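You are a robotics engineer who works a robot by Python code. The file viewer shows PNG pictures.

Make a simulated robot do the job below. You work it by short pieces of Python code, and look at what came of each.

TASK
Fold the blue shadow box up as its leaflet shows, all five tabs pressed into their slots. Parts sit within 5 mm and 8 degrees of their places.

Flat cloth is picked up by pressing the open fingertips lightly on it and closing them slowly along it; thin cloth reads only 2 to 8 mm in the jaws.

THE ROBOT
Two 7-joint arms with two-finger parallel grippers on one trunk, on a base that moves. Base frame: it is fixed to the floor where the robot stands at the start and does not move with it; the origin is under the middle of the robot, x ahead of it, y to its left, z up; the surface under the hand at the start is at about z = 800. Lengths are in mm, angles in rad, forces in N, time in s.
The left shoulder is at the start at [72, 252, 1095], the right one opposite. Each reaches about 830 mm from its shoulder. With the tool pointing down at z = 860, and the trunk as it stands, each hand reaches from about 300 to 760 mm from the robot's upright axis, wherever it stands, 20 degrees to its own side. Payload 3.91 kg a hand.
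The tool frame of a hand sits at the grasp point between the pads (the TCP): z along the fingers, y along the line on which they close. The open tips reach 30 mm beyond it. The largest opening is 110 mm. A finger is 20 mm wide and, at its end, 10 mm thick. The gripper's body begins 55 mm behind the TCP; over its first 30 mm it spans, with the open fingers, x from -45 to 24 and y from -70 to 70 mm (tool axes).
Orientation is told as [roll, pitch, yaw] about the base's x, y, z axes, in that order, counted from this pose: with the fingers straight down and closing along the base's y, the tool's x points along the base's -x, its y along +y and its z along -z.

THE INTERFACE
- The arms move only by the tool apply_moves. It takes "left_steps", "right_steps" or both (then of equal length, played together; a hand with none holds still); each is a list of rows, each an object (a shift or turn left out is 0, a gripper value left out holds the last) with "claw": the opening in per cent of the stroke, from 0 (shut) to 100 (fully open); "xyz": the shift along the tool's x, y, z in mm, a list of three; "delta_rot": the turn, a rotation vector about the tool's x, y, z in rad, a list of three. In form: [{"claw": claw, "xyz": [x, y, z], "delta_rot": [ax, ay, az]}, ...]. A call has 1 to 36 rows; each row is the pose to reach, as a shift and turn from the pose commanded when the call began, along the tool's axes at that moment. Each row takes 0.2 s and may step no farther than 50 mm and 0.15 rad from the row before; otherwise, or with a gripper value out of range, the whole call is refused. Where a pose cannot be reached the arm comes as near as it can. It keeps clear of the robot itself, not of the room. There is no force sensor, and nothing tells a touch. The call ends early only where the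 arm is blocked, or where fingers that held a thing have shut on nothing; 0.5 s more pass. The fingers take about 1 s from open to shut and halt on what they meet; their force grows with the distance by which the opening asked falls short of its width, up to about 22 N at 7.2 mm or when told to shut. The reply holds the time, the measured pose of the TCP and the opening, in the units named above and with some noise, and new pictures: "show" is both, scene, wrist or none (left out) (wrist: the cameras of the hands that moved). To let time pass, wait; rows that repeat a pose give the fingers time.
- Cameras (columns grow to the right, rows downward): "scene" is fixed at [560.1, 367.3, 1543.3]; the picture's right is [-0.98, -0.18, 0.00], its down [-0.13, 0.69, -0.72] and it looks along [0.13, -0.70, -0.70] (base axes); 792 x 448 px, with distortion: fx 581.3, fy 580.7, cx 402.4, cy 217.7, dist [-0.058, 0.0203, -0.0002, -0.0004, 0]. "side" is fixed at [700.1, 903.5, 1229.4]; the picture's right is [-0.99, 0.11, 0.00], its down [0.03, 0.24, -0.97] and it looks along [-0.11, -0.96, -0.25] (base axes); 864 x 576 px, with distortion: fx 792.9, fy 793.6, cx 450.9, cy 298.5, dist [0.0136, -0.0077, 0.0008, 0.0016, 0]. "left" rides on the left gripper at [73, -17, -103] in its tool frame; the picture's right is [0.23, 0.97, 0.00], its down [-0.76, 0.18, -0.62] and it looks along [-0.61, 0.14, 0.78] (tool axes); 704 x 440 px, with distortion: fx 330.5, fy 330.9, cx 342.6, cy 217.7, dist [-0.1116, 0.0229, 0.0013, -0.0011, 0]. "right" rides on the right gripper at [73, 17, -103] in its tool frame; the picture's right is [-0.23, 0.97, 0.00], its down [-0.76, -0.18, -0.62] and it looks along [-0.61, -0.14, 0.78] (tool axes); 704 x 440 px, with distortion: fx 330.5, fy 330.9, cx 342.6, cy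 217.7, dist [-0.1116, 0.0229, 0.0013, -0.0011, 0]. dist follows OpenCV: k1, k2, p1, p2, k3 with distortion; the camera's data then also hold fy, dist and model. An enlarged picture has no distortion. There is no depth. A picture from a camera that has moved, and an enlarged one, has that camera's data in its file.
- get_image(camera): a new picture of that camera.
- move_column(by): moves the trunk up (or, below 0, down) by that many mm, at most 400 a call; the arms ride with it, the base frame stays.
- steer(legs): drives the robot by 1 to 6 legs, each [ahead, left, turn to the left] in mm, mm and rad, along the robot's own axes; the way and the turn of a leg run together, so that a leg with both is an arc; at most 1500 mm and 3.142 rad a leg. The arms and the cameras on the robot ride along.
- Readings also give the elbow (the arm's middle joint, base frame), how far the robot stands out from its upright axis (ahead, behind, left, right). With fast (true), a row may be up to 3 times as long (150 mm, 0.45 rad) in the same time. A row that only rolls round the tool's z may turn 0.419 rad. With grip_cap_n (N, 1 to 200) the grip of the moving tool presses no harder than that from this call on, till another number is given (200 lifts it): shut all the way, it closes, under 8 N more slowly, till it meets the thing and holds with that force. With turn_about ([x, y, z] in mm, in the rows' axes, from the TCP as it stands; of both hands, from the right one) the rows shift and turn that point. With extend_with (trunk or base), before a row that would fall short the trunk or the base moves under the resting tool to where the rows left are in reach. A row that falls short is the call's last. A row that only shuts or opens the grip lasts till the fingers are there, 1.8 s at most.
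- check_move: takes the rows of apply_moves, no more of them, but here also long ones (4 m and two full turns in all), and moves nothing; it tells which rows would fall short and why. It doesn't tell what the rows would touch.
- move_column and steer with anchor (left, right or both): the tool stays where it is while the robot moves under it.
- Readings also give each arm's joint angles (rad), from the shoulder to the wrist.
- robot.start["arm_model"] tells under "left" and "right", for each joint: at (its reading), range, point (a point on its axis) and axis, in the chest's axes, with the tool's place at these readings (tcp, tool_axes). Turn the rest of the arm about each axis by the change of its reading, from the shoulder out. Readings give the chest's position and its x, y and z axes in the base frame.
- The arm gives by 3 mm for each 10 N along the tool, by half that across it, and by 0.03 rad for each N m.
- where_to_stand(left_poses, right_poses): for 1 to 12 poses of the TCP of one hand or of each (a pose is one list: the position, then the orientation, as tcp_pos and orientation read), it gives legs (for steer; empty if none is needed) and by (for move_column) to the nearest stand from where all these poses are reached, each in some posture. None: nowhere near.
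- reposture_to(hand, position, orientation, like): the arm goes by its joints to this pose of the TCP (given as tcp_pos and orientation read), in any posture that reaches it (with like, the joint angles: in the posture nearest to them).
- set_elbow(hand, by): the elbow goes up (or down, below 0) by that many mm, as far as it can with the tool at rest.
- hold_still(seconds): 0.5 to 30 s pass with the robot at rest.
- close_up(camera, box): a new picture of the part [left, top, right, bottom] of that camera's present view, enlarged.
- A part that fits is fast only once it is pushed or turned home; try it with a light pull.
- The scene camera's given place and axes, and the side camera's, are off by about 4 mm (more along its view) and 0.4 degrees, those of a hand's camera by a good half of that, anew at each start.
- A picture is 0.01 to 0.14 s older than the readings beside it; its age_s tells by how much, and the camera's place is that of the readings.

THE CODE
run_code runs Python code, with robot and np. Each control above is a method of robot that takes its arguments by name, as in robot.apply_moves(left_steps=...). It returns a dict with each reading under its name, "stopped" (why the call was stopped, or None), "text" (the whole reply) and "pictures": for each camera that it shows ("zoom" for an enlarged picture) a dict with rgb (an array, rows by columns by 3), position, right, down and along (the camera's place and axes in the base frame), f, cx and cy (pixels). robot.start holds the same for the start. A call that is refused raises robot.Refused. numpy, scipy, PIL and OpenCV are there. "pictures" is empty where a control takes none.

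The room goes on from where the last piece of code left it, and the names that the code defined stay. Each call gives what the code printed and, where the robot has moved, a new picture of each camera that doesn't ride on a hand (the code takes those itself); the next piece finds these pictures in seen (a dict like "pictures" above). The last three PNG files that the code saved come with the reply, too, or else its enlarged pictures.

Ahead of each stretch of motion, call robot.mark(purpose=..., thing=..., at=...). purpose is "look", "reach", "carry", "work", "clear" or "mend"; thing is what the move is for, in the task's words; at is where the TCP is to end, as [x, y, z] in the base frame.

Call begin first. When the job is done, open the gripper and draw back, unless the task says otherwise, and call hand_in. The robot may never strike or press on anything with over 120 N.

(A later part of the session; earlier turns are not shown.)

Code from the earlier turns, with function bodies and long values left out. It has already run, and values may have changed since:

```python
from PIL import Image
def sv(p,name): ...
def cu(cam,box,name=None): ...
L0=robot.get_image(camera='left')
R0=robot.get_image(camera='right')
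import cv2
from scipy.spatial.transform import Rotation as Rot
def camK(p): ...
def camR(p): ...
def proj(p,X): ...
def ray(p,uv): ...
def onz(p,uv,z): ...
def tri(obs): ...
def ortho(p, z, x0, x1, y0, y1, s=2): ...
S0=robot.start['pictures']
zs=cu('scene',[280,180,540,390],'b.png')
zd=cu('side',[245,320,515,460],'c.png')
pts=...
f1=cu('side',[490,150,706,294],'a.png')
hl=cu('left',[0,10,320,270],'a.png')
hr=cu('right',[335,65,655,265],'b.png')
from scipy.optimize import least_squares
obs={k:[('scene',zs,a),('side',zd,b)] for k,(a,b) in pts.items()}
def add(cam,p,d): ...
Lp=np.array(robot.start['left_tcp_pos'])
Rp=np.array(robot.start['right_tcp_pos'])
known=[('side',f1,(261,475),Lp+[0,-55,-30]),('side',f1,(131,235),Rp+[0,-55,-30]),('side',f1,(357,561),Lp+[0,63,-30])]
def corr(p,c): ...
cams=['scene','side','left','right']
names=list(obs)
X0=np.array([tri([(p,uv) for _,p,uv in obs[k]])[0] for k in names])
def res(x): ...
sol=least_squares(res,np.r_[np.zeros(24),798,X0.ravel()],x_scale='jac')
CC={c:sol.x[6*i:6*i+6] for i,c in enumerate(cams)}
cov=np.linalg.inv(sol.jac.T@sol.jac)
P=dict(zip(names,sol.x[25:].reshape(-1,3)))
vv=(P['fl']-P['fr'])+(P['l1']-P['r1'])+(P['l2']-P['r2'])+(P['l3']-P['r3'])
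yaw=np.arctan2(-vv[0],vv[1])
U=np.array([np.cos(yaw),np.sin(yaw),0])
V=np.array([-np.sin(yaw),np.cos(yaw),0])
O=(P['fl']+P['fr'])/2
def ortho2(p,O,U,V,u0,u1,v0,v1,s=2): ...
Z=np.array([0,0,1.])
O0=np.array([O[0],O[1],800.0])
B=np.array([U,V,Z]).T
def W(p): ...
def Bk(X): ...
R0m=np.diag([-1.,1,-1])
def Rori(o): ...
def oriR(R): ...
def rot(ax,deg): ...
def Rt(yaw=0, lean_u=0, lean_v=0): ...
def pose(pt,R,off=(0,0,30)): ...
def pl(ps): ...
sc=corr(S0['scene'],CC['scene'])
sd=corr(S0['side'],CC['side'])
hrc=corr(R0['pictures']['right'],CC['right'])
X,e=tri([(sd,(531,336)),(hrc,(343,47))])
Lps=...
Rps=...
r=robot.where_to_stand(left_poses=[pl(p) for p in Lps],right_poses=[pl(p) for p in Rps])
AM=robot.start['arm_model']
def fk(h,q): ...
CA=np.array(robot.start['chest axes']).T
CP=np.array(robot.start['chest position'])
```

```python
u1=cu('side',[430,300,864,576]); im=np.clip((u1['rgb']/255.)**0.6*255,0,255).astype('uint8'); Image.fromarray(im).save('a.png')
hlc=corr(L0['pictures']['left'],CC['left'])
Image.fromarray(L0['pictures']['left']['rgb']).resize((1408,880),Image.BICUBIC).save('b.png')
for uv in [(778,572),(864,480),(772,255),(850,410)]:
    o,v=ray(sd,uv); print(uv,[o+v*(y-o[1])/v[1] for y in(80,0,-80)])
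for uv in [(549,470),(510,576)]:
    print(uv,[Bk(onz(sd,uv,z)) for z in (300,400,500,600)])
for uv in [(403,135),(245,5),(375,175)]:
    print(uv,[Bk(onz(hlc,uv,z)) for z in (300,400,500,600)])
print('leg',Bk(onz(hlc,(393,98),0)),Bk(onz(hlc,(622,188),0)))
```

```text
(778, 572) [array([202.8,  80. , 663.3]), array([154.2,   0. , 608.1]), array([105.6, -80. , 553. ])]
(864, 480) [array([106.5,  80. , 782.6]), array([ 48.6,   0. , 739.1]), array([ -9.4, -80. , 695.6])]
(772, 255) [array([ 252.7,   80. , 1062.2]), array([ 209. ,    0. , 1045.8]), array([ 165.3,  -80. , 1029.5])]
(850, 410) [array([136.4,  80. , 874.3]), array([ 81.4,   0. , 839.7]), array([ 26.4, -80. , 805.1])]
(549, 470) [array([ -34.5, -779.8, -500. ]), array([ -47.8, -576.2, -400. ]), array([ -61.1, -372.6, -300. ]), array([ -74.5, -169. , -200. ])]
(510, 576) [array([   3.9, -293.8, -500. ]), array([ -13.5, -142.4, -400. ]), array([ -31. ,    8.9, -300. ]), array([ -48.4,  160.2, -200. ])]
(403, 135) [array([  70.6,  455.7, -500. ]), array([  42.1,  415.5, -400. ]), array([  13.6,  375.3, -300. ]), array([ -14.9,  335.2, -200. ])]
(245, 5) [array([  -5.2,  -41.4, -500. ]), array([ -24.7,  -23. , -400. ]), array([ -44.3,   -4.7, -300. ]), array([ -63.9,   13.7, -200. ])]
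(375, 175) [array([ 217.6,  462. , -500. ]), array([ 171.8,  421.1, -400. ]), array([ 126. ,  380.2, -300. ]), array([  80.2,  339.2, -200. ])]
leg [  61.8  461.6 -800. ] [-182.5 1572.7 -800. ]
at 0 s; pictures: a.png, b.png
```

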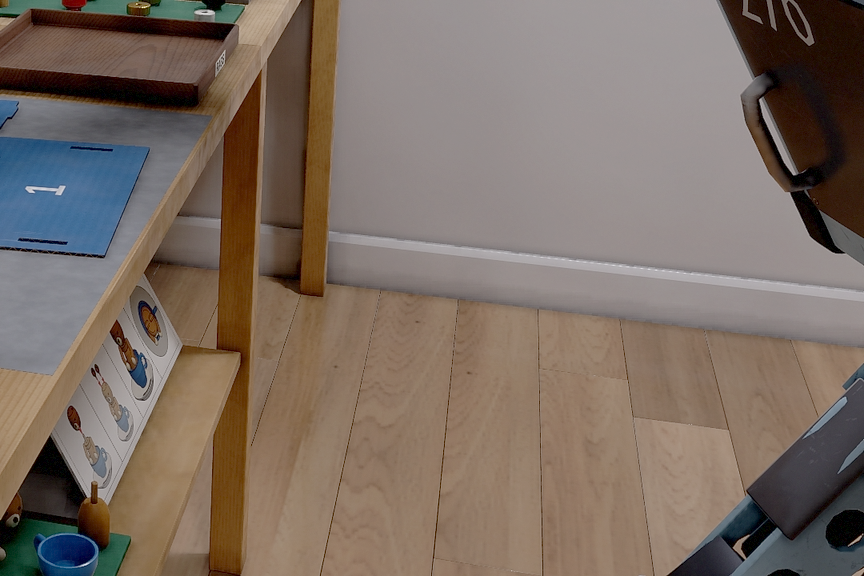

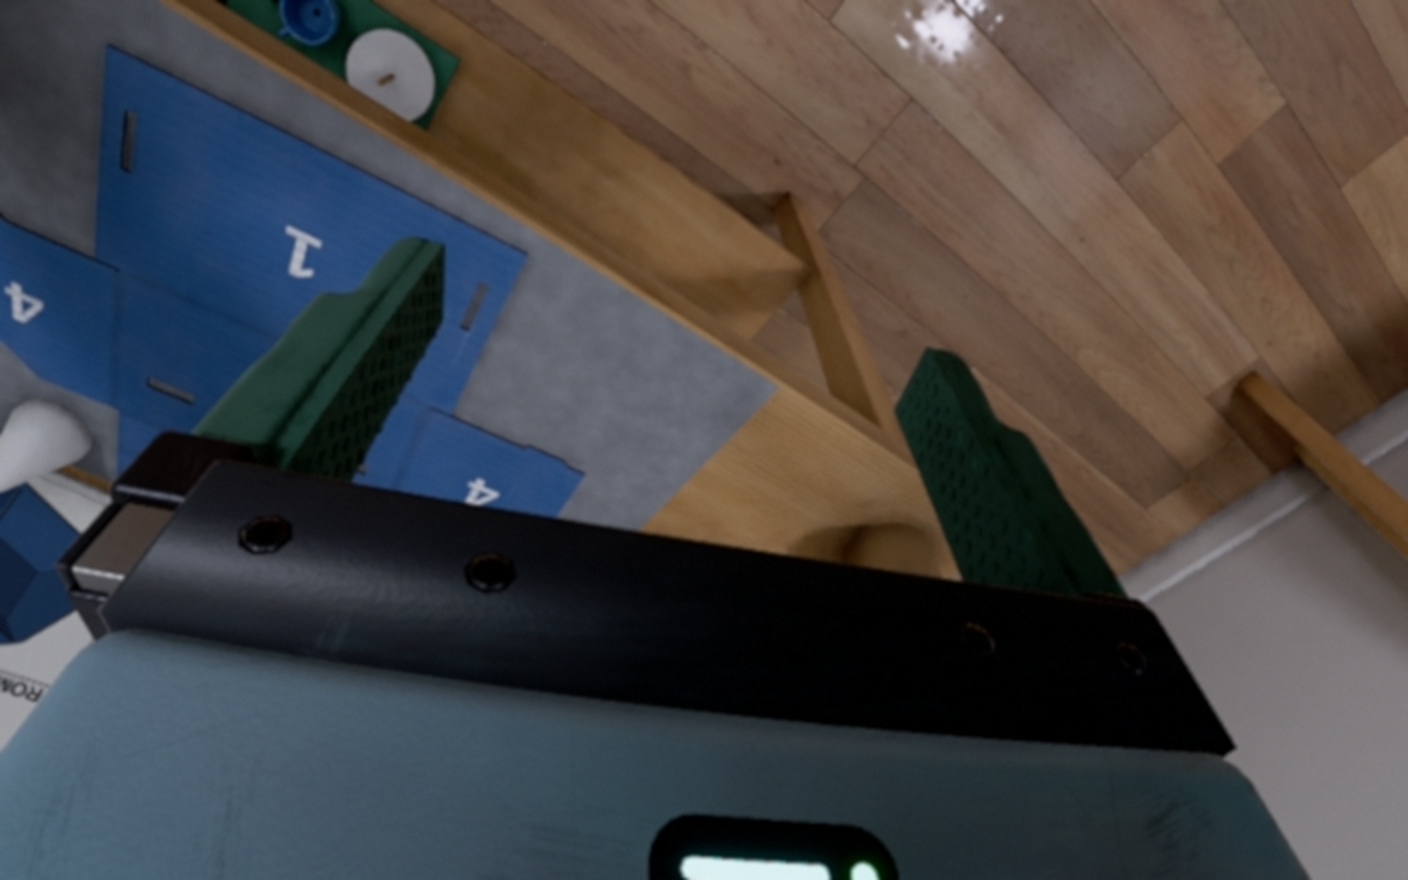

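```python
CMD={h:(np.array(robot.start[h+'_tcp_pos'],float),Rori(robot.start[h+'_orientation'])) for h in('left','right')}
def rows(h,poses,claws=None,base=None):
    p0,Rm=base or CMD[h]; out=[]
    for i,(p,R) in enumerate(poses):
        d={'xyz':[float(x) for x in Rm.T@(p-p0)],'delta_rot':[float(x) for x in Rot.from_matrix(Rm.T@R).as_rotvec()]}
        if claws is not None and claws[i] is not None: d['claw']=float(np.clip(claws[i]/1.1,0,100))
        out.append(d)
    return out
def asif(ps,stand):
    u0,v0,psi=stand; Rs=B@rot([0,0,1],psi); c=W([u0,v0,-800])
    return Rs.T@(ps[0]-c),Rs.T@ps[1]
def step5(side,a0,th,gu=205,gh=45):
    Rr=rot([0,1,0],-th); pt=np.array([130,0,1.5])+Rr@np.array([gu-130,100*side,gh-1.5])
    return pose(pt,Rt(0,a0-th))
def test(stand,a0=20,yw=90):
    Rp_=[pose((345,31,120),Rt(yw,2),(0,-55*np.sign(yw),30)),pose((345,31,0),Rt(yw,2),(0,-55*np.sign(yw),30)),pose((250,31,25),Rt(yw,0),(0,-15*np.sign(yw),30)),pose((200,-150,100),Rt(30)),pose((165,-216,0),Rt(0,0,-2),(0,-55,30)),pose((170,-100,110),Rt(0,0))]+[step5(-1,a0,0)]*3+[step5(-1,a0,t) for t in(0,30,60,90)]
    Lp_=[pose((130,20,100),Rt(0,-45))]+[pose((150,20,10),Rt(0,-45))]*5+[pose((150,100,80),Rt(0,-20)),pose((165,216,0),Rt(0,0,2),(0,55,30)),pose((170,100,110),Rt(0,0))]+[step5(1,a0,t) for t in(0,30,60,90)]
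    try:
        r=robot.check_move(left_steps=rows('left',[asif(p,stand) for p in Lp_]),right_steps=rows('right',[asif(p,stand) for p in Rp_]))
        print(stand,a0,yw,r['text'],'\n')
    except robot.Refused as e: print('refused',e)
for st in [(-330,0,0),(-360,0,8),(-400,0,15)]:
    test(st)
```

```text
(-330, 0, 0) 20 90 left hand would fall short: row 13 (row 13: joint 4 at its end (1 is at the shoulder); short by 30.0 mm and 0.279 rad; the last pose is in reach with the trunk moved by 50.0 mm; with extend_with the robot looks for a place from which the rows are in reach)
right hand would fall short: row 1, 2, 3, 4, 6, 7, 8, 9, 10, 11, 12, 13 (row 1: joint 2 at its end (1 is at the shoulder); short by 215.0 mm and 0.663 rad; the last pose is in reach with the trunk moved by 50.0 mm; with extend_with the robot looks for a place from which the rows are in reach) 

(-360, 0, 8) 20 90 right hand would fall short: row 1, 2, 3, 4, 7, 8, 9, 10, 11, 13 (row 1: joint 2 at its end (1 is at the shoulder); short by 154.0 mm and 0.489 rad; the last pose is in reach with the trunk moved by 50.0 mm; with extend_with the robot looks for a place from which the rows are in reach) 

(-400, 0, 15) 20 90 left hand would fall short: row 10, 11 (row 10: the arm would meet the robot's body; short by 48.0 mm and 0.209 rad; another posture of the arm reaches the last pose; with extend_with the robot looks for a place from which the rows are in reach)
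right hand would fall short: row 1, 2, 3, 4, 13 (row 1: joint 2 at its end (1 is at the shoulder); short by 109.0 mm and 0.367 rad; the last pose is in reach with the trunk moved by 50.0 mm; with extend_with the robot looks for a place from which the rows are in reach)
at 0 s; pictures: scene, side
```

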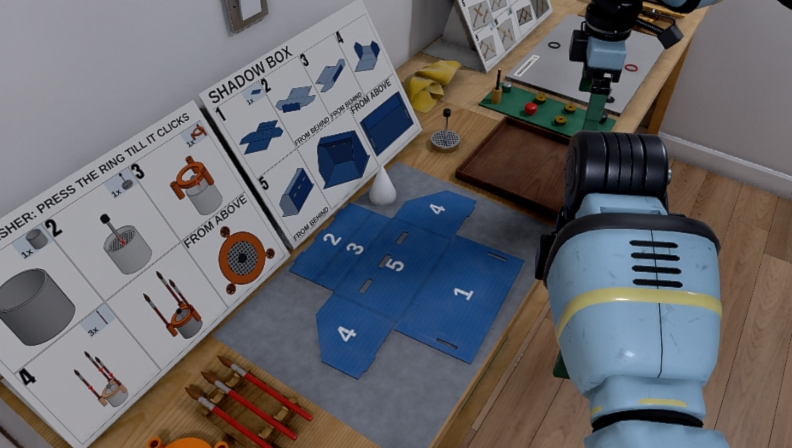

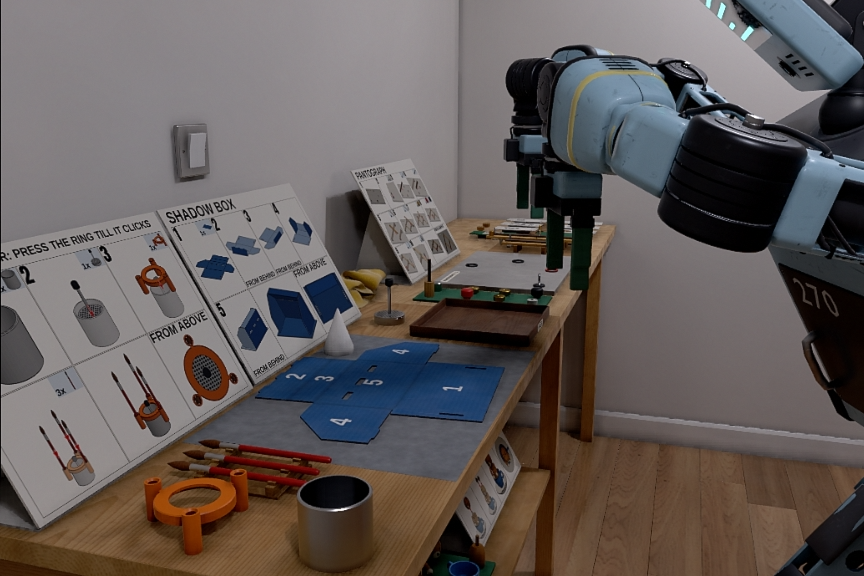

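```python
import time
def _prep(h):
    m=AM[h]; ax=np.array(m['axis']); ax/=np.linalg.norm(ax,axis=1)[:,None]
    Ks=[np.array([[0,-a[2],a[1]],[a[2],0,-a[0]],[-a[1],a[0],0]]) for a in ax]
    return ax,Ks,np.array(m['point']),np.array(m['at']),np.array(m['tcp']),Rot.from_matrix(np.array(m['tool_axes']).T).as_matrix(),np.array(m['range'])
PM={h:_prep(h) for h in AM}
def fkj(h,q):
    ax,Ks,pt,at,tcp,TA,rg=PM[h]; Rm=np.eye(3); t=np.zeros(3); ps=[]; As=[]
    for i in range(7):
        ps.append(Rm@pt[i]+t); As.append(Rm@ax[i]); d=q[i]-at[i]
        Ri=np.eye(3)+np.sin(d)*Ks[i]+(1-np.cos(d))*Ks[i]@Ks[i]
        t=t+Rm@(pt[i]-Ri@pt[i]); Rm=Rm@Ri
    p=Rm@tcp+t; ps=np.array(ps); As=np.array(As)
    return p,Rm@TA,ps,np.vstack([np.cross(As,p-ps).T/300,As.T])
def ik(h,p,R,q0,it=60):
    rg=PM[h][6]; mid=rg.mean(1); hw=(rg[:,1]-rg[:,0])/2; q=np.array(q0,float)
    for k in range(it):
        pp,RR,ps,J=fkj(h,q); e=np.r_[(p-pp)/300,Rot.from_matrix(R@RR.T).as_rotvec()]
        Jp=J.T@np.linalg.inv(J@J.T+1e-4*np.eye(6)); g=-((q-mid)/hw)**5*0.3*(k<it-10)
        dq=Jp@e+(np.eye(7)-Jp@J)@g; dq*=min(1,0.3/max(1e-9,abs(dq).max())); q=np.clip(q+dq,rg[:,0],rg[:,1])
    return q,np.linalg.norm(e)*300,ps
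QN={'left':[2.2,0.3,-1.2,1.2,-1.4,1.6,-1.0],'right':[2.2,0.3,-1.2,1.2,1.7,-1.6,1.0]}
def ikst(h,ps,stand,dz,q0=None):
    p,R=asif(ps,stand); return ik(h,CA.T@(p-CP-[0,0,dz]),CA.T@R,QN[h] if q0 is None else q0)
def show(stand,dz,a0=20):
    print('stand',stand,dz)
    for h,s in(('left',1),('right',-1)):
        L={'hold':pose((150,20,10),Rt(0,-45)),'edge+90':pose((345,31,0),Rt(90,2),(0,-55,30)),'edge-90':pose((345,31,0),Rt(-90,2),(0,55,30)),'side':pose((165,216*s,0),Rt(0),(0,55*s,30)),'sideup':pose((165,80*s,110),Rt(0),(0,55*s,30))}
        for t in(0,45,90): L['s5_%d'%t]=step5(s,a0,t)
        for k,ps in L.items():
            q,e,pp=ikst(h,ps,stand,dz); print(' ',h,k,q.round(2).tolist(),round(e,1),'elbow',CP+[0,0,dz]+CA@pp[3])
show((-340,0,0),50)
```

```text
stand (-340, 0, 0) 50
  left hold [2.06, 0.16, -2.13, 2.01, -2.6, 1.47, -0.98] 0.0 elbow [ 404.1  280.2 1116.2]
  left edge+90 [1.91, -0.02, -1.65, 0.73, -1.62, 1.41, -0.82] 0.0 elbow [ 398.3  216.5 1080.9]
  left edge-90 [1.92, -0.02, -1.68, 0.73, -1.58, 1.39, -3.0] 286.6 elbow [ 398.9  216.5 1084.4]
  left side [1.92, 0.62, -1.71, 1.74, -1.76, 1.36, -1.99] 0.0 elbow [ 355.   421.8 1089.3]
  left sideup [2.16, 0.27, -1.69, 1.6, -1.52, 1.46, -1.82] 0.0 elbow [ 400.4  313.7 1161.2]
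  left s5_0 [2.0, 0.26, -1.71, 1.11, -1.32, 1.61, -2.3] 0.0 elbow [ 399.9  308.3 1109.7]
  left s5_45 [2.1, 0.55, -1.77, 2.12, -2.12, 1.42, -1.49] 0.0 elbow [ 371.   402.3 1140.1]
  left s5_90 [2.3, -0.14, -2.57, 2.41, -2.72, 1.95, -0.27] 9.1 elbow [ 397.7  189.6 1187.5]
  right hold [1.51, 0.2, -1.58, 1.92, 0.2, -1.71, 1.61] 0.0 elbow [ 348.3 -288.3  960.2]
  right edge+90 [1.86, -0.35, -1.35, 0.22, 1.25, -1.45, -1.0] 1.6 elbow [ 361.1  -94.5 1084.8]
  right edge-90 [1.87, -0.4, -1.31, 0.09, 1.22, -1.43, 2.08] 1.0 elbow [ 367.9 -110.2 1078.9]
  right side [1.83, 0.63, -1.59, 1.74, 1.33, -1.43, 1.13] 0.0 elbow [ 349.  -422.7 1069.2]
  right sideup [2.11, 0.28, -1.63, 1.6, 1.58, -1.51, 1.32] 0.0 elbow [ 400.4 -314.8 1147.5]
  right s5_0 [1.97, 0.26, -1.64, 1.11, 1.77, -1.65, 0.84] 0.0 elbow [ 398.3 -309.1 1099.9]
  right s5_45 [1.98, 0.57, -1.65, 2.12, 0.98, -1.51, 1.59] 0.0 elbow [ 366.4 -405.9 1109.2]
  right s5_90 [0.51, 0.36, -0.95, 2.41, -0.8, -1.36, 0.91] 0.0 elbow [  84.3 -346.6  824.9]
at 0 s; pictures: none, as the robot has not moved
```

```python
def sync(r,hs=('left','right')):
    for h in hs: CMD[h]=(np.array(r[h+'_tcp_pos'],float),Rori(r[h+'_orientation']))
robot.mark(purpose='reach',thing='blue shadow box',at=[float(x) for x in W([102,-43,246])])
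r=robot.steer(legs=[[186,-85,-0.311]]); print(r['text'])
sync(r); LAST=r
print(Bk(list(r['robot x, y, heading'][:2])+[800]))
```

```text
t: 2.2
left_tcp_pos: [594.8, -276.9, 1044.9]
left_orientation: [0.0, -0.002, -0.309]
left_grip_width: 109.9
left_joint angles: [2.285, 0.134, -1.372, 1.569, -1.379, 1.792, -1.667]
left_elbow: [629.6, 21.0, 1161.7]
right_tcp_pos: [438.0, -646.3, 1070.1]
right_orientation: [0.0, -0.002, -0.311]
right_grip_width: 110.1
right_joint angles: [0.297, 2.037, 0.426, 1.895, 2.053, -1.574, 0.478]
right_elbow: [130.7, -673.2, 1244.1]
trunk travel left (down, up): [-359.0, 155.0]
robot x, y, heading: [168.3, -114.2, -0.312]
stands out: [504.0, 304.0, 330.0, 622.0]
chest position: [221.0, -129.8, 1105.8]
chest axes: [[0.8234, -0.265, -0.5018], [0.3062, 0.952, -0.0003], [0.4778, -0.1535, 0.865]]
[-355.3  -17.7    0. ]
at 2 s; pictures: scene, side
```

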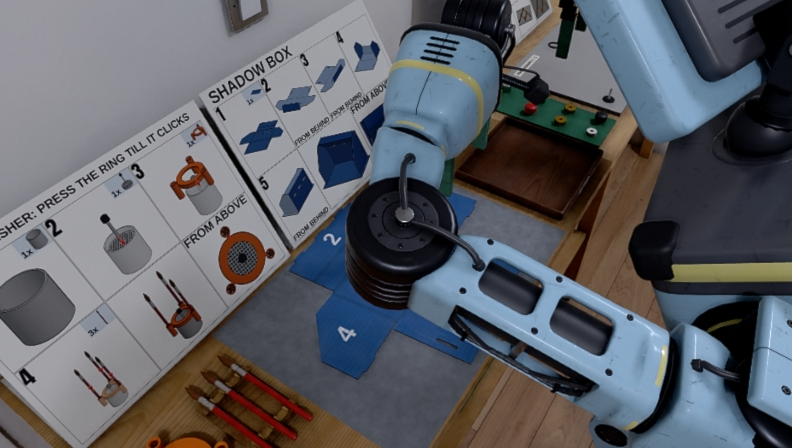

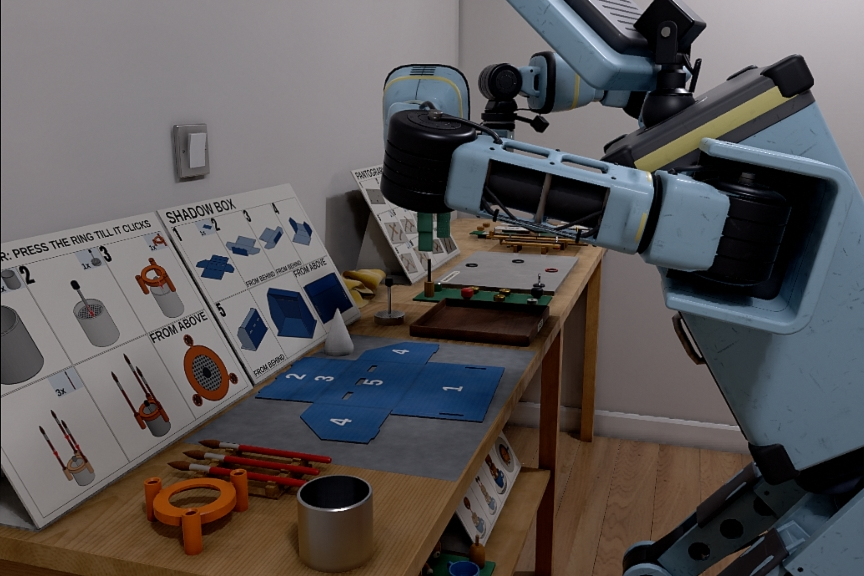

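```python
from scipy.interpolate import PchipInterpolator
from scipy.spatial.transform import Slerp
PICS=[]
def snap(cam,name=None,scale=1):
    r=robot.get_image(camera=cam); p=r['pictures'][cam]; PICS.append((cam,p))
    if name:
        im=Image.fromarray(p['rgb']); im.resize((int(im.width*scale),int(im.height*scale)),Image.BICUBIC).save(name)
    return p
def path(h,wps,n=None,vmax=42,wmax=0.135,ease=0.5):
    ps=[CMD[h]]+list(wps); P_=np.array([p for p,_ in ps]); Rs=Rot.from_matrix([R for _,R in ps])
    d=[max(np.linalg.norm(P_[i+1]-P_[i])/vmax,(Rs[i].inv()*Rs[i+1]).magnitude()/wmax,1e-3) for i in range(len(ps)-1)]
    s=np.r_[0,np.cumsum(d)]; fp=PchipInterpolator(s,P_); fr=Slerp(s,Rs)
    auto=n is None; n=n or max(1,int(np.ceil(s[-1])))
    while True:
        t=np.linspace(0,1,n+1); t=np.clip((t-ease*np.sin(2*np.pi*t)/(2*np.pi))*s[-1],0,s[-1])
        pp=fp(t); rr=fr(t)
        if not auto or (np.linalg.norm(np.diff(pp,axis=0),axis=1).max()<=vmax*1.15 and (rr[:-1].inv()*rr[1:]).magnitude().max()<=wmax*1.09): break
        n+=1
    return [(pp[i],rr[i].as_matrix()) for i in range(1,n+1)]
def report(r):
    for h in('left','right'):
        p=np.array(r[h+'_tcp_pos']); R=Rori(r[h+'_orientation'])
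        print(h,'tcp',Bk(p),'dev',B.T@(p-CMD[h][0]),'rotdev',np.degrees(B.T@Rot.from_matrix(R@CMD[h][1].T).as_rotvec()).round(2).tolist(),'w',r[h+'_grip_width'],'q',np.round(r[h+'_joint angles'],2).tolist())
    print('t',r['t'],'stopped',r['stopped'],'chest',Bk(r['chest position']))
def go(L=None,R=None,lc=None,rc=None,check=False,**kw):
    global LAST
    a={}; n=max(len(L or []),len(R or []))
    for h,ps,c in(('left',L,lc),('right',R,rc)):
        if ps:
            ps=list(ps)+[ps[-1]]*(n-len(ps))
            if c is not None and np.isscalar(c): c=[c]*n
            if c is not None: c=list(c)+[None]*(n-len(c))
            a[h+'_steps']=rows(h,ps,c)
    if check:
        r=robot.check_move(**a); print(n,'rows:',r['text']); return r
    r=robot.apply_moves(**a,**kw); LAST=r
    if L: CMD['left']=L[-1]
    if R: CMD['right']=R[-1]
    report(r)
    if r['stopped']: print(r['text'])
    return r
def mark(purpose,thing,ps): robot.mark(purpose=purpose,thing=thing,at=[float(x) for x in ps[0]])
pA=snap('left','a.png',1.5); pB=snap('right')
tL=pose((346,31,40),Rt(90,2),(0,-55,30))
L=path('left',[tL],ease=0.3)
r=go(L,check=True)
if 'short' not in r['text']:
    mark('reach','flap 2 of the shadow box',tL); go(L)
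    pC=snap('left','b.png',1.5)
```

```text
14 rows: every row is in reach
left tcp [292.5  29.8  73.6] dev [ 0.4 -1.2  1.7] rotdev [0.17, 0.29, -0.05] w 109.9 q [2.06, 0.01, -1.63, 0.73, -1.52, 1.53, -0.85]
right tcp [  64.7 -442.2  269.9] dev [ 0.3 -0.4 -0.2] rotdev [0.0, 0.0, 0.0] w 110.1 q [0.3, 2.04, 0.42, 1.9, 2.05, -1.57, 0.48]
t 5.5 stopped None chest [-300.   -16.7  306.3]
at 5 s; pictures: scene, side, a.png, b.png
```

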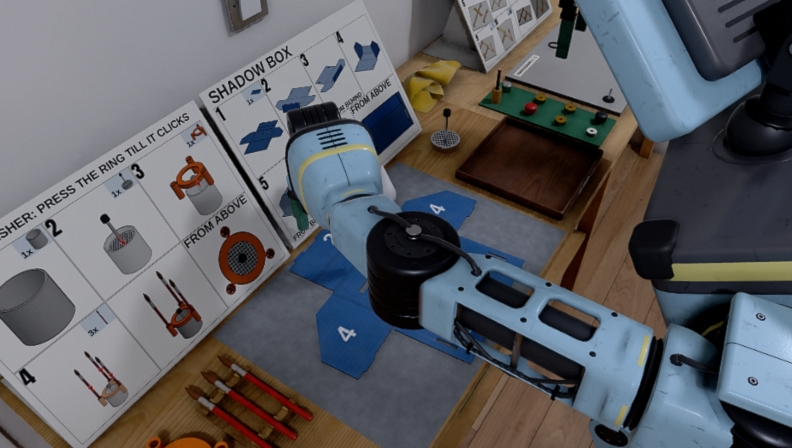

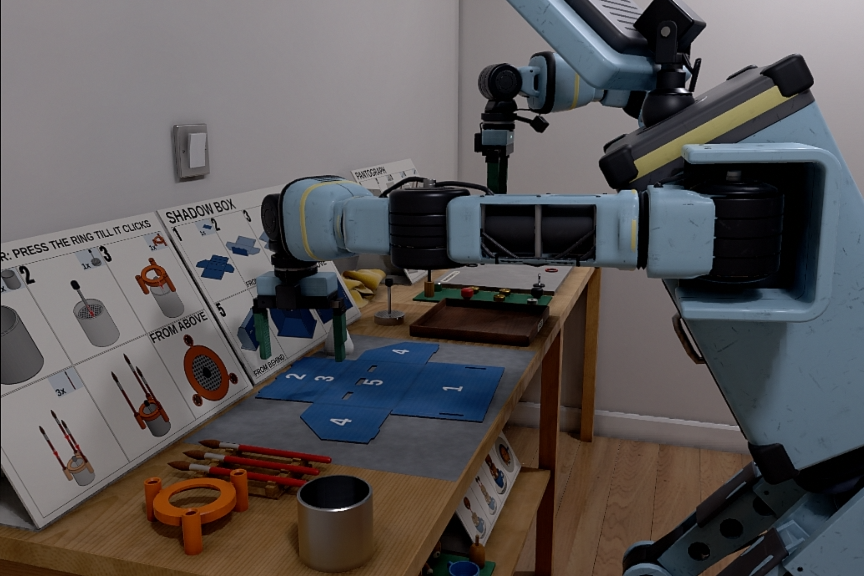

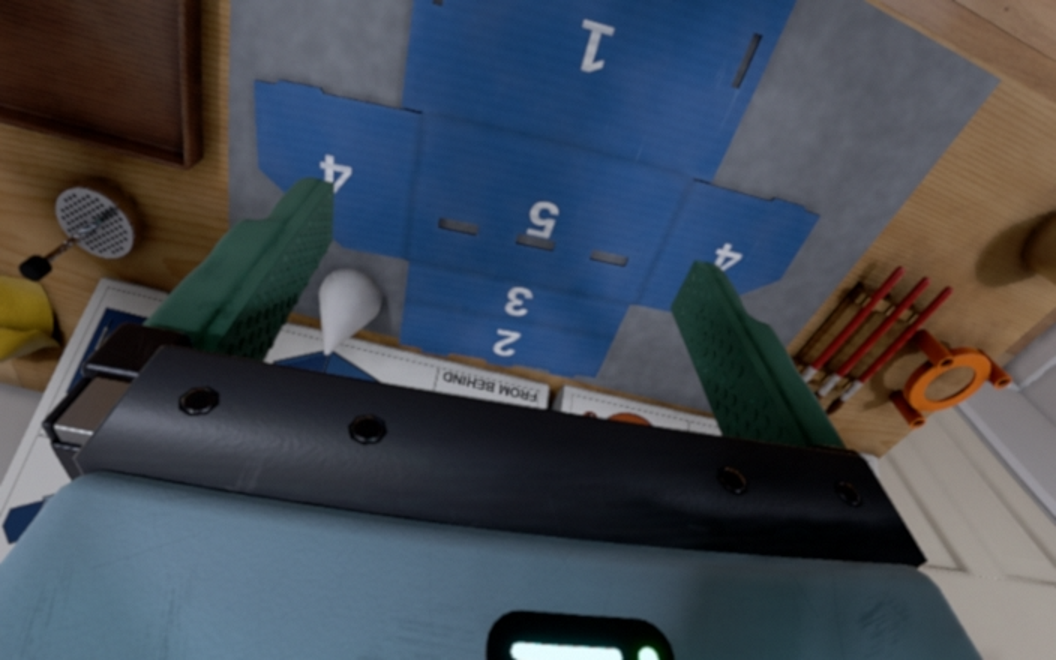

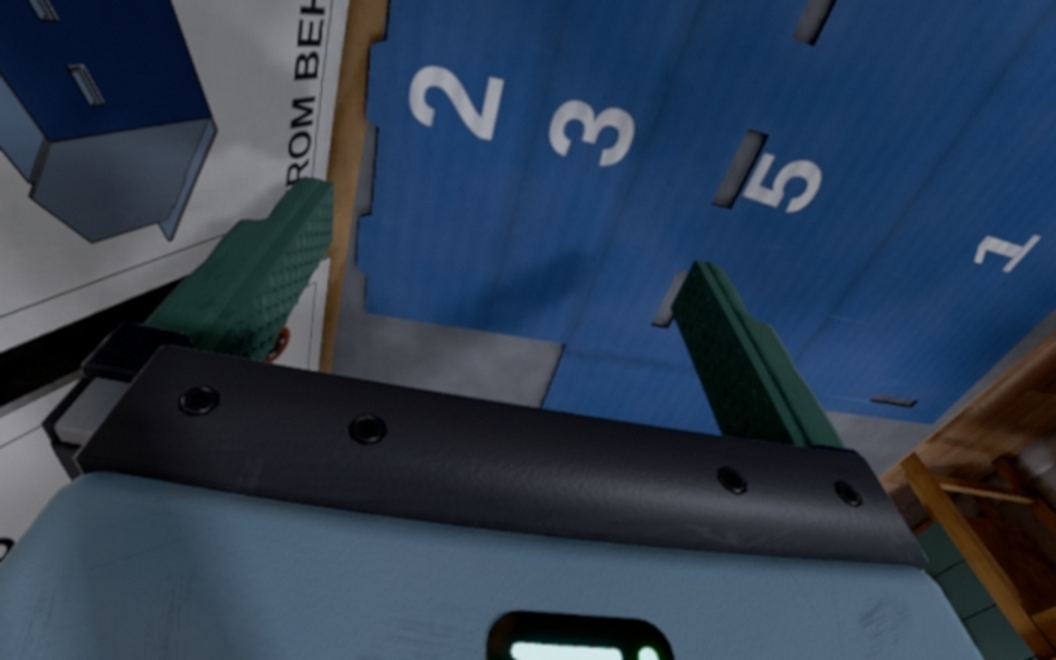

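```python
def s15(x,y): return ((x+.5)/1.5-.5,(y+.5)/1.5-.5)
add('left',pA,{'r1':s15(255,81),'l1':s15(820,215),'2l':s15(597,376),'2r':s15(400,344),'br':s15(459,226.5),'bm':s15(535,243),'bl':s15(609,259),'sl':s15(747,61),'cone':s15(327,355),'l2':s15(779,277),'r2':s15(258,168)})
add('left',pC,{'2l':s15(366,312),'bm':s15(740,169),'sl':s15(894,401)})
# finger pad corners seen by the hand cameras
def toolpt(r,h,x): return np.array(r[h+'_tcp_pos'])+Rori(r[h+'_orientation'])@np.array(x,float)
def camtool(p,h):
    # tool pose from the camera's given pose
    s=1 if h=='left' else -1
    Rc=Rot.from_matrix(np.array([[0.2283*s,0.9736,0],[-0.7619,0.1787*s,-0.6226],[-0.6062,0.1421*s,0.7826]])).as_matrix()
    Rt_=camR(p).T@Rc; return np.array(p['position'])-Rt_@np.array([73,-17*s,-103.]),Rt_
zf1=cu('left',[165,100,283,174],'a.png'); zf2=cu('left',[420,155,538,229],'b.png')
for z_,sg,nm in((zf1,-1,'a.png'),(zf2,1,'b.png')):
    t_,R_=camtool(z_,'left'); im=np.clip(z_['rgb']*1.7,0,255).astype('uint8').copy()
    for x in(10,-10):
        for y in(55,65):
            uv=proj(z_,t_+R_@np.array([x,sg*y,30.])); cv2.circle(im,tuple(int(round(a)) for a in uv),3,(255,0,0),1); print(x,sg*y,uv)
    Image.fromarray(im).save(nm)
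print(Bk(t_),Bk(LAST['left_tcp_pos']))
zf3=cu('side',[230,300,374,396],'c.png')
```

```text
10 -55 [345.7 127.6]
10 -65 [206.5  97.5]
-10 -55 [345.4 360.6]
-10 -65 [217.8 335.3]
10 55 [237.9 106.9]
10 65 [347.7 130.7]
-10 55 [137.6 296.2]
-10 65 [240.3 316.6]
[292.3  29.9  72. ] [292.5  29.8  73.6]
at 5 s; pictures: a.png, b.png, c.png
```

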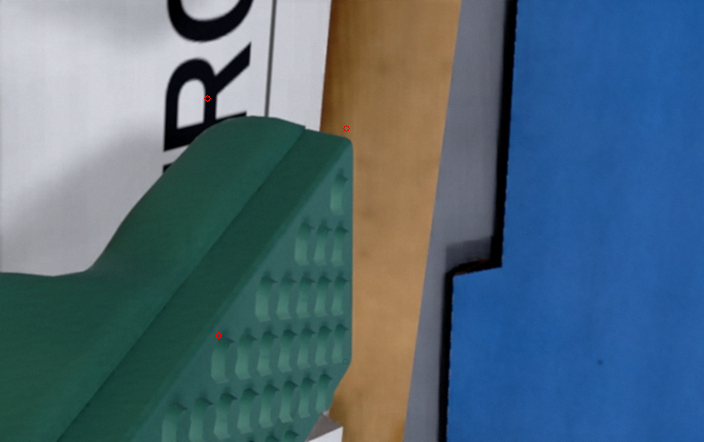

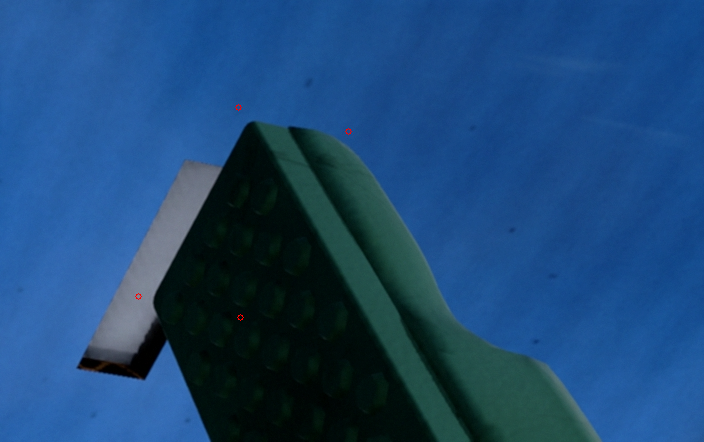

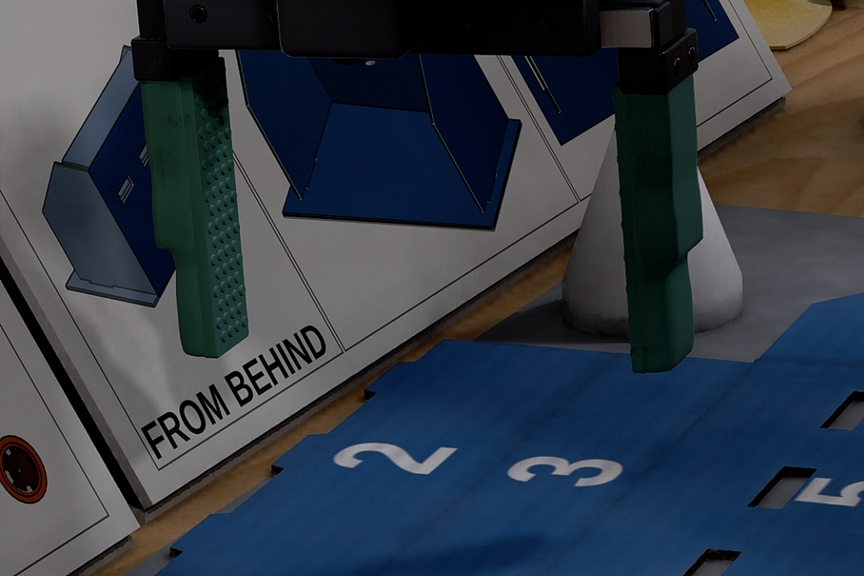

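```python
t_,R_=camtool(zf1,'left')
tp=lambda x,y:t_+R_@np.array([x,y,29.7])
known+=[('left',zf1,(351,141),tp(9.3,-55)),('left',zf1,(351,360),tp(-9.3,-55)),('left',zf2,(251,122),tp(9.3,55)),('left',zf2,(154,299),tp(-9.3,55)),
 ('side',zf3,(218,357),tp(-9.5,-55)),('side',zf3,(248,338),tp(9.5,-55)),('side',zf3,(633,371),tp(-9.5,55))]
def BA():
    global names,CC,P,sol
    names=list(obs); X0=np.array([tri([(p,uv) for _,p,uv in obs[k]])[0] for k in names])
    sol=least_squares(res,np.r_[np.zeros(24),802,X0.ravel()],x_scale='jac',loss='soft_l1',f_scale=1.5)
    CC={c:sol.x[6*i:6*i+6] for i,c in enumerate(cams)}
    for c in cams: print(c,CC[c][:3],np.degrees(CC[c][3:]).round(2).tolist())
    cov=np.linalg.inv(sol.jac.T@sol.jac); print('z',sol.x[24],np.sqrt(cov[24,24]),sol.cost)
    P=dict(zip(names,sol.x[25:].reshape(-1,3)))
    for k in P: print(k,Bk(P[k]),end='; ')
BA()
# blank model; mid-plane at h=HM
HM=1.5
BOX=dict(du=0,dv=0,yaw=0,a2=0,a3=0,aL=0,aR=0,a5=0,hz=0.0,dz=0)
def polys():
    sl=lambda u0,u1,v0,v1:[(u0,v0),(u1,v0),(u1,v1),(u0,v1)]
    f2=[(290,-95.7),(342.3,-95.7)]
    for c in(-62,0,62): f2+=[(342.3,c-14.3),(346.8,c-13),(346.8,c+13),(342.3,c+14.3)]
    f2+=[(342.3,95.7),(290,95.7)]
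    sd_=[(132,100),(250,100),(250,150.5),(195,214.5),(132,214.5),(132,200),(128,198.5),(128,170),(132,168.5)]
    return {'1':[sl(0,130,-114.3,114.3),sl(28.5,62.5,97,103),sl(28.5,62.5,-97,-103)],'5':[sl(130,250,-100,100)]+[sl(206,215.2,c-15.5,c+15.5) for c in(-62,0,62)],
            '3':[sl(250,290,-95.7,95.7)],'2':[f2],'L':[sd_],'R':[[(a,-b) for a,b in sd_]]}
PO=polys()
def place(part,X,b=None):
    b=b or BOX; X=np.array(X,float); hz=HM+b['hz']
    def hg(X,c,ax,a): return (X-c)@rot(ax,a).T+c
    if part=='2': X=hg(X,np.array([290,0,hz]),[0,-1,0],b['a2'])
    if part in'23': X=hg(X,np.array([250,0,hz]),[0,-1,0],b['a3'])
    if part=='L': X=hg(X,np.array([0,100,hz]),[1,0,0],b['aL'])
    if part=='R': X=hg(X,np.array([0,-100,hz]),[-1,0,0],b['aR'])
    if part!='1': X=hg(X,np.array([130,0,hz]),[0,-1,0],b['a5'])
    return hg(X,np.array([190,0,0]),[0,0,1],b['yaw'])+[b['du'],b['dv'],b['dz']]
def overlay(cam,p,name,b=None,scale=1,gain=1.5,draw=True):
    q=corr(p,CC[cam]); im=cv2.resize(np.clip(p['rgb']*gain,0,255).astype('uint8'),None,fx=scale,fy=scale,interpolation=cv2.INTER_CUBIC)
    if draw:
      for k,pls in PO.items():
        for pl_ in pls:
            a=np.array(pl_+[pl_[0]],float); a=np.vstack([np.linspace(a[i],a[i+1],max(2,int(np.linalg.norm(a[i+1]-a[i])/3))) for i in range(len(a)-1)])
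            X=place(k,np.c_[a,np.full(len(a),HM+1.5)],b); uv=(proj(q,O0+X@B.T)+.5)*scale-.5
            for x,y in uv:
                if 0<=x<im.shape[1] and 0<=y<im.shape[0]: cv2.circle(im,(int(round(x)),int(round(y))),1,(255,200,0),-1)
    Image.fromarray(im).save(name)
overlay('left',pC,'a.png',scale=2)
```

```text
scene [-0.4  1.9 -2.4] [0.02, -0.27, -0.21]
side [-1.3 -0.7  1.7] [0.05, 0.07, -0.27]
left [-1.3 -0.8  0.6] [-0.1, 0.15, -0.03]
right [0.6 0.1 1.7] [-0.01, -0.07, -0.05]
z 801.7146473719182 0.3525419068525612 29.929363075348046
fl [ -0.7 113.8   1.7]; fr [   0.  -113.4    1.7]; l1 [131.2 213.9   1.7]; l2 [194.2 214.    1.7]; l3 [248.8 150.9   1.7]; r1 [ 132.  -213.7    1.7]; r2 [ 192.6 -213.4    1.7]; r3 [ 249.6 -149.9    1.7]; 2l [341.   96.1   1.8]; 2r [340.7 -94.8   1.7]; cone [ 294.1 -140.    77.8]; sr [ 45.1 -99.4   1.8]; sl [ 45.3 101.    1.8]; br [210.  -61.4   1.8]; bm [210.3   0.6   1.7]; bl [209.9  62.1   1.7];
at 5 s; pictures: a.png
```

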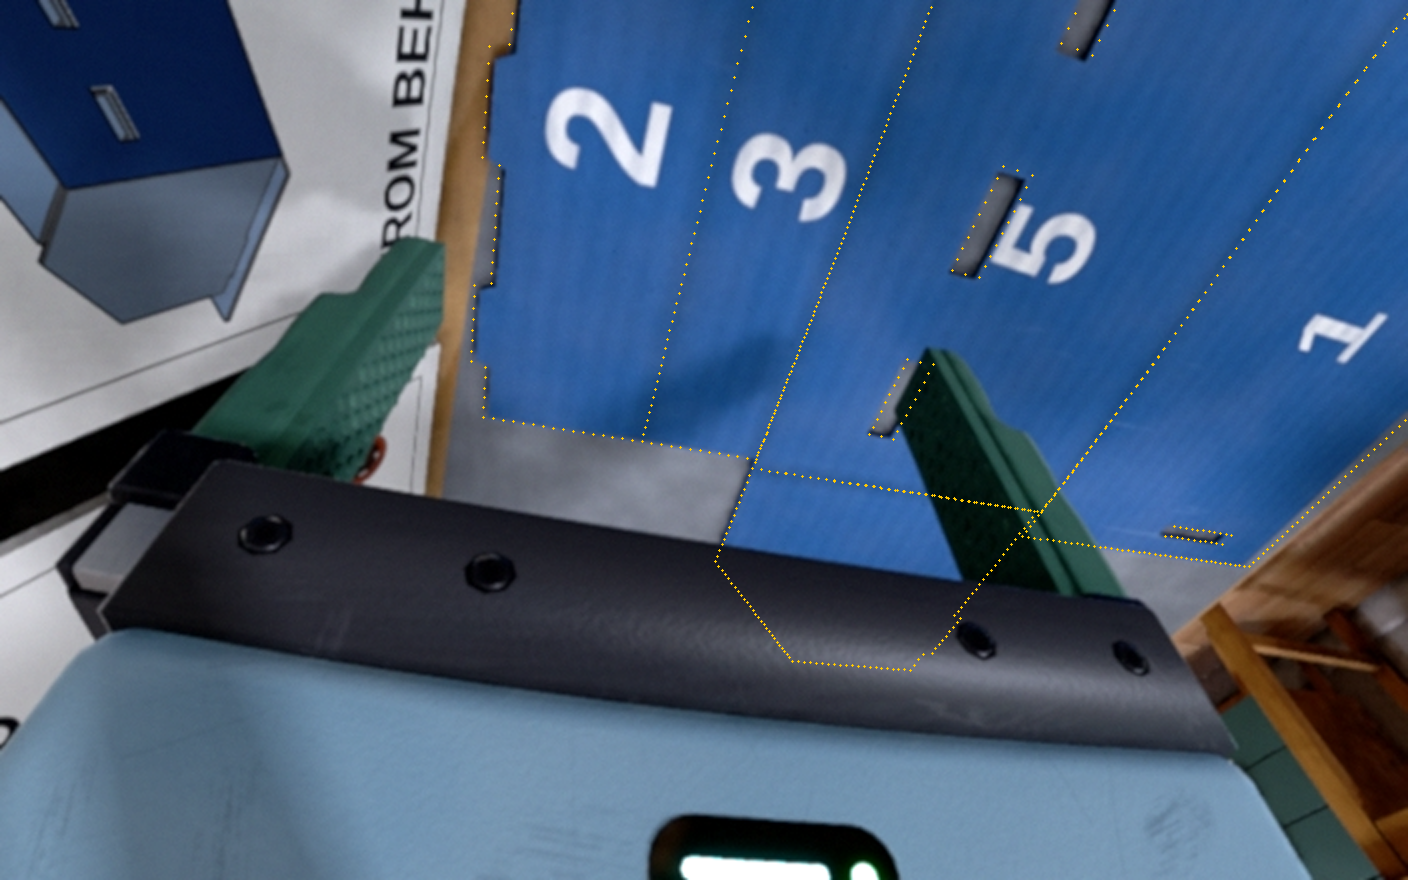

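```python
HM=0.8; BOX['du']=-0.4; BOX['dv']=0.3
def chest(r=None):
    r=r or LAST; return np.array(r['chest position']),Rot.from_matrix(np.array(r['chest axes']).T).as_matrix()
def iknow(h,ps,q0=None):
    c,A=chest(); q,e,pp=ik(h,A.T@(ps[0]-c),A.T@ps[1],LAST[h+'_joint angles'] if q0 is None else q0); return q,e,np.array([Bk(c+A@x) for x in pp])
tR=pose((115,-30,90),Rt(0,-42))
qg,e,pp=iknow('right',tR,[1.9,0.3,-1.6,2,0.9,-1.6,1.5]); print(qg.round(2).tolist(),e,pp[3],pp[5])
q0=np.array(LAST['right_joint angles']); c,A=chest()
for t in np.linspace(0,1,11):
    p,Rm,pp,_=fkj('right',q0+(qg-q0)*t); print(round(t,1),'tcp',Bk(c+A@p),'z',(B.T@A@Rm[:,2]).round(2).tolist(),'elbow',Bk(c+A@pp[3]),'wrist',Bk(c+A@pp[5]))
print('left',[Bk(c+A@x) for x in fkj('left',LAST['left_joint angles'])[2]])
```

```text
[2.16, 0.25, -1.77, 2.18, 0.84, -1.67, 1.96] 4.109503695793315e-13 [  46.7 -322.8  311.1] [-32.2 -29.9 253.5]
0.0 tcp [  65.6 -443.1  271.1] z [0.0, -0.0, -1.0] elbow [-219.6 -560.5  446.4] wrist [  65.5 -443.   461.1]
0.1 tcp [  47.8 -485.8  228.6] z [0.02, 0.04, -1.0] elbow [-249.2 -586.2  395.1] wrist [  44.6 -494.2  418.4]
0.2 tcp [  40.7 -494.4  175.5] z [0.02, 0.1, -0.99] elbow [-258.3 -599.6  335.9] wrist [  36.9 -514.   364.5]
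0.3 tcp [  47.9 -470.4  124. ] z [0.02, 0.16, -0.99] elbow [-245.5 -600.3  277.2] wrist [  44.6 -500.6  311.6]
0.4 tcp [  66.3 -419.3   84.7] z [0.02, 0.2, -0.98] elbow [-212.8 -588.1  227.3] wrist [  63.  -456.4  271.1]
0.5 tcp [  88.5 -349.7   63.4] z [0.03, 0.2, -0.98] elbow [-165.  -564.   193.2] wrist [  82.3 -387.9  249.5]
0.6 tcp [ 106.6 -271.3   59.9] z [0.08, 0.17, -0.98] elbow [-109.1 -529.1  179.2] wrist [  91.6 -304.3  246.5]
0.7 tcp [ 115.3 -193.4   69.4] z [0.17, 0.12, -0.98] elbow [ -53.  -485.4  187. ] wrist [  83.1 -216.8  255.2]
0.8 tcp [ 113.6 -124.    84.7] z [0.31, 0.07, -0.95] elbow [  -4.6 -434.9  214.7] wrist [  55.1 -136.3  265.1]
0.9 tcp [104.8 -68.5 100. ] z [0.48, 0.02, -0.88] elbow [  30.  -380.   258.1] wrist [ 12.9 -71.9 266.3]
1.0 tcp [ 94.9 -30.  112.3] z [0.67, -0.0, -0.74] elbow [  46.7 -322.8  311.1] wrist [-32.2 -29.9 253.5]
left [array([-282.6,  165.3,  296.3]), array([-282.6,  235.3,  296.3]), array([-182.9,  236.4,  292.9]), array([ 50.3, 209.2, 283.3]), array([143.8, 166.8, 277.5]), array([300.3,  29.3, 263.5]), array([298.2,  29.3, 208.5])]
at 5 s; pictures: none, as the robot has not moved
```

```python
tR=pose((120,-100,165),Rt(0,-35))
qg,e,pp=iknow('right',tR,[1.9,0.3,-1.6,2,0.9,-1.6,1.5]); print(qg.round(2).tolist(),e,pp[3],pp[5])
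hm=min(Bk(c+A@fkj('right',q0+(qg-q0)*t)[0])[2] for t in np.linspace(0,1,21)); print('lowest',hm)
if hm>105:
    mark('reach','back panel 5 of the shadow box',tR)
    r=robot.reposture_to(hand='right',position=[float(x) for x in tR[0]],orientation=[float(x) for x in oriR(tR[1])],like=[float(x) for x in qg])
    LAST=r; CMD['right']=tR; report(r); print(r['text'])
    pD=snap('right'); overlay('right',pD,'a.png',scale=2)
```

```text
[2.32, 0.52, -1.62, 2.26, 1.16, -1.6, 1.74] 1.7339779236611367e-13 [  14.  -407.5  361.8] [ -6.2 -99.9 345.2]
lowest 132.98056450844524
left tcp [292.5  29.9  73.5] dev [ 0.4 -1.1  1.6] rotdev [0.11, 0.06, -0.16] w 109.9 q [2.06, 0.01, -1.62, 0.74, -1.53, 1.54, -0.85]
right tcp [102.8 -99.1 189.7] dev [0.  0.9 0.1] rotdev [-0.19, 0.05, 0.1] w 110.1 q [2.26, 0.52, -1.56, 2.26, 1.14, -1.65, 1.72]
t 10.4 stopped None chest [-300.8  -16.2  305.1]
t: 10.4
left_tcp_pos: [799.5, -267.1, 873.5]
left_orientation: [0.036, -0.002, 1.257]
left_grip_width: 109.9
left_joint angles: [2.059, 0.012, -1.625, 0.735, -1.531, 1.536, -0.85]
left_elbow: [626.7, -22.3, 1080.2]
right_tcp_pos: [579.5, -331.9, 989.7]
right_orientation: [-0.004, -0.61, -0.307]
right_grip_width: 110.1
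right_joint angles: [2.265, 0.518, -1.564, 2.26, 1.14, -1.649, 1.721]
right_elbow: [404.3, -597.7, 1147.1]
trunk travel left (down, up): [-359.0, 155.0]
robot x, y, heading: [168.5, -114.3, -0.312]
stands out: [720.0, 304.0, 309.0, 450.0]
chest position: [220.6, -129.4, 1105.1]
chest axes: [[0.8237, -0.2651, -0.5012], [0.3063, 0.9519, 0.0], [0.4771, -0.1535, 0.8653]]
at 10 s; pictures: scene, side, a.png
```

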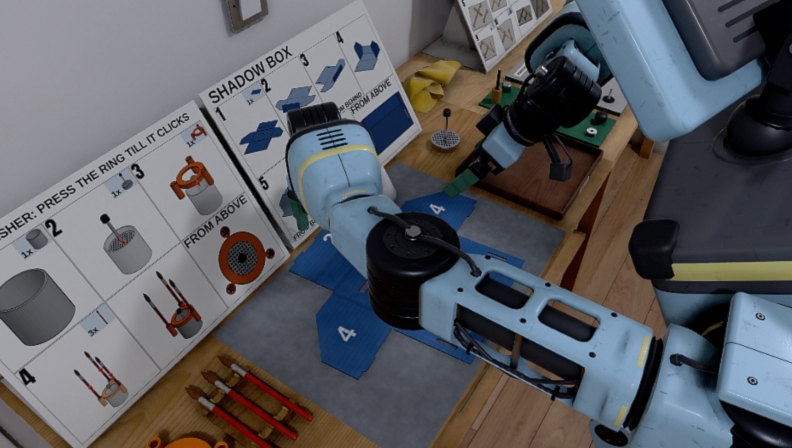

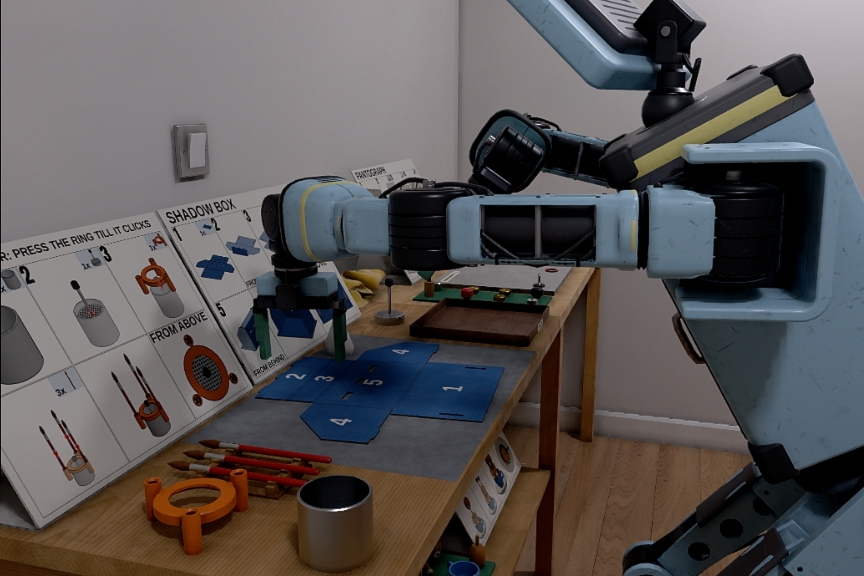

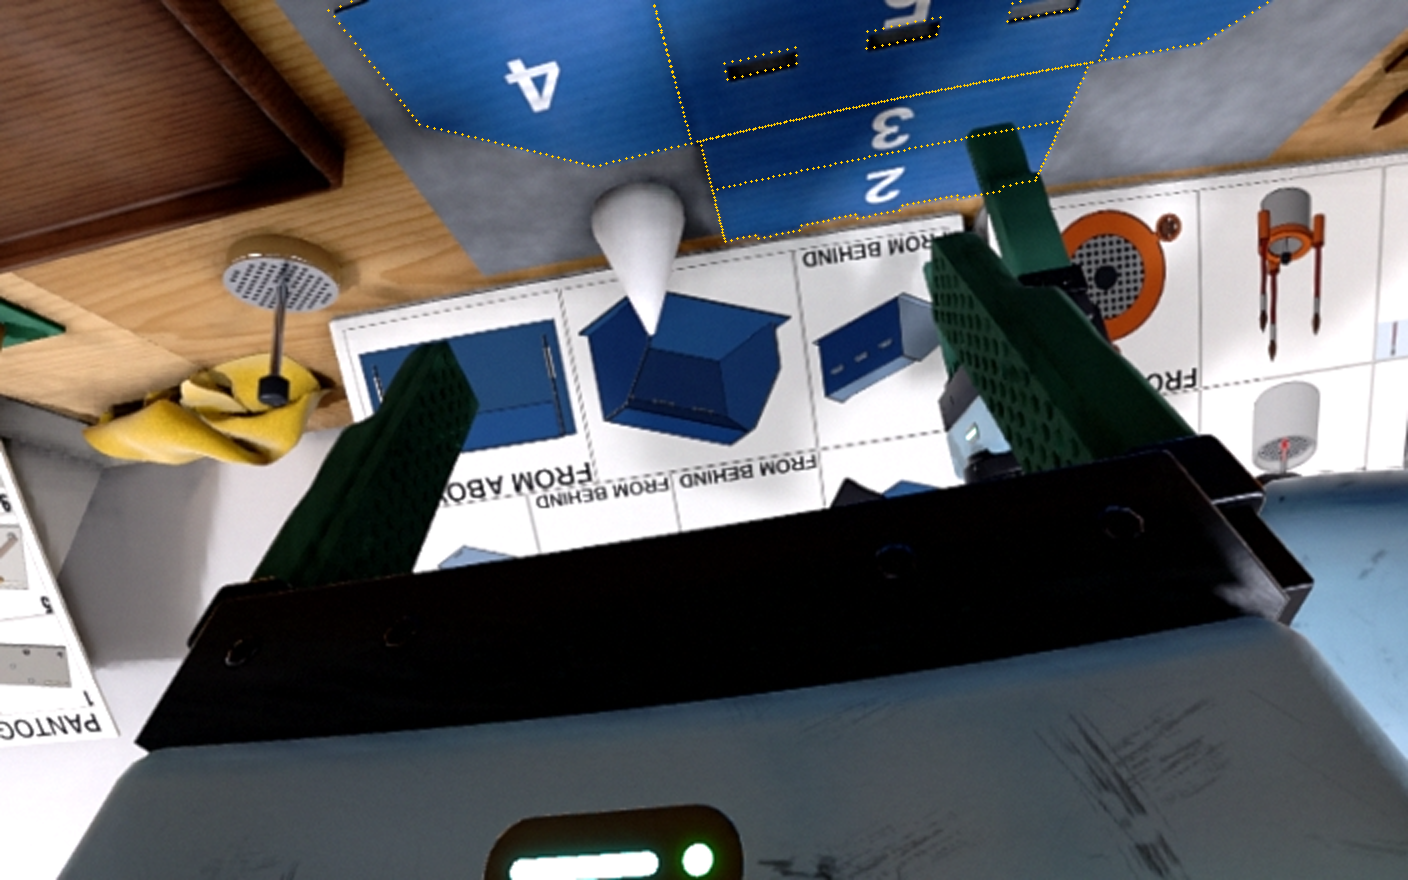

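```python
RH=Rt(0,-47)
hold=pose((169,10,-2.2),RH,(10,0,30))
Rr=path('right',[pose((160,0,45),RH,(10,0,30)),pose((168,10,7),RH,(10,0,30))],ease=0.6)+[pose((168,10,2),RH,(10,0,30)),hold]
RL=Rt(90,2); FP=(0,-55,30)
tL=pose((344.5,31.8,-1.5),RL,FP)
L=path('left',[pose((344.5,31.8,5),RL,FP)],n=len(Rr)-2)+[pose((344.5,31.8,1),RL,FP),tL]
r=go(L,Rr,rc=80,check=True)
if 'short' not in r['text']:
    mark('reach','back panel 5 and flap 2 of the shadow box',hold); go(L,Rr,rc=80)
    pE=snap('left'); pF=snap('right'); print(Bk(camtool(pE,'left')[0]),Bk(camtool(pF,'right')[0]))
    overlay('left',cu('left',[165,100,283,174]),'a.png'); overlay('right',pF,'b.png',scale=1.5); overlay('side',cu('side',[230,320,374,416]),'c.png',draw=False)
```

```text
9 rows: every row is in reach
left tcp [290.9  31.5  32. ] dev [ 0.3 -0.3  1.6] rotdev [0.11, 0.06, -0.16] w 109.9 q [2.0, 0.0, -1.65, 0.71, -1.56, 1.48, -0.86]
right tcp [155.3   9.9  30.4] dev [ 1.4 -0.1  4.8] rotdev [0.04, -0.56, -0.13] w 80.3 q [1.99, 0.13, -1.89, 1.86, 0.56, -1.53, 1.93]
t 12.5 stopped None chest [-301.5  -17.   306. ]
[290.3  31.3  32.2] [155.4  11.5  29.4]
at 13 s; pictures: scene, side, a.png, b.png, c.png
```

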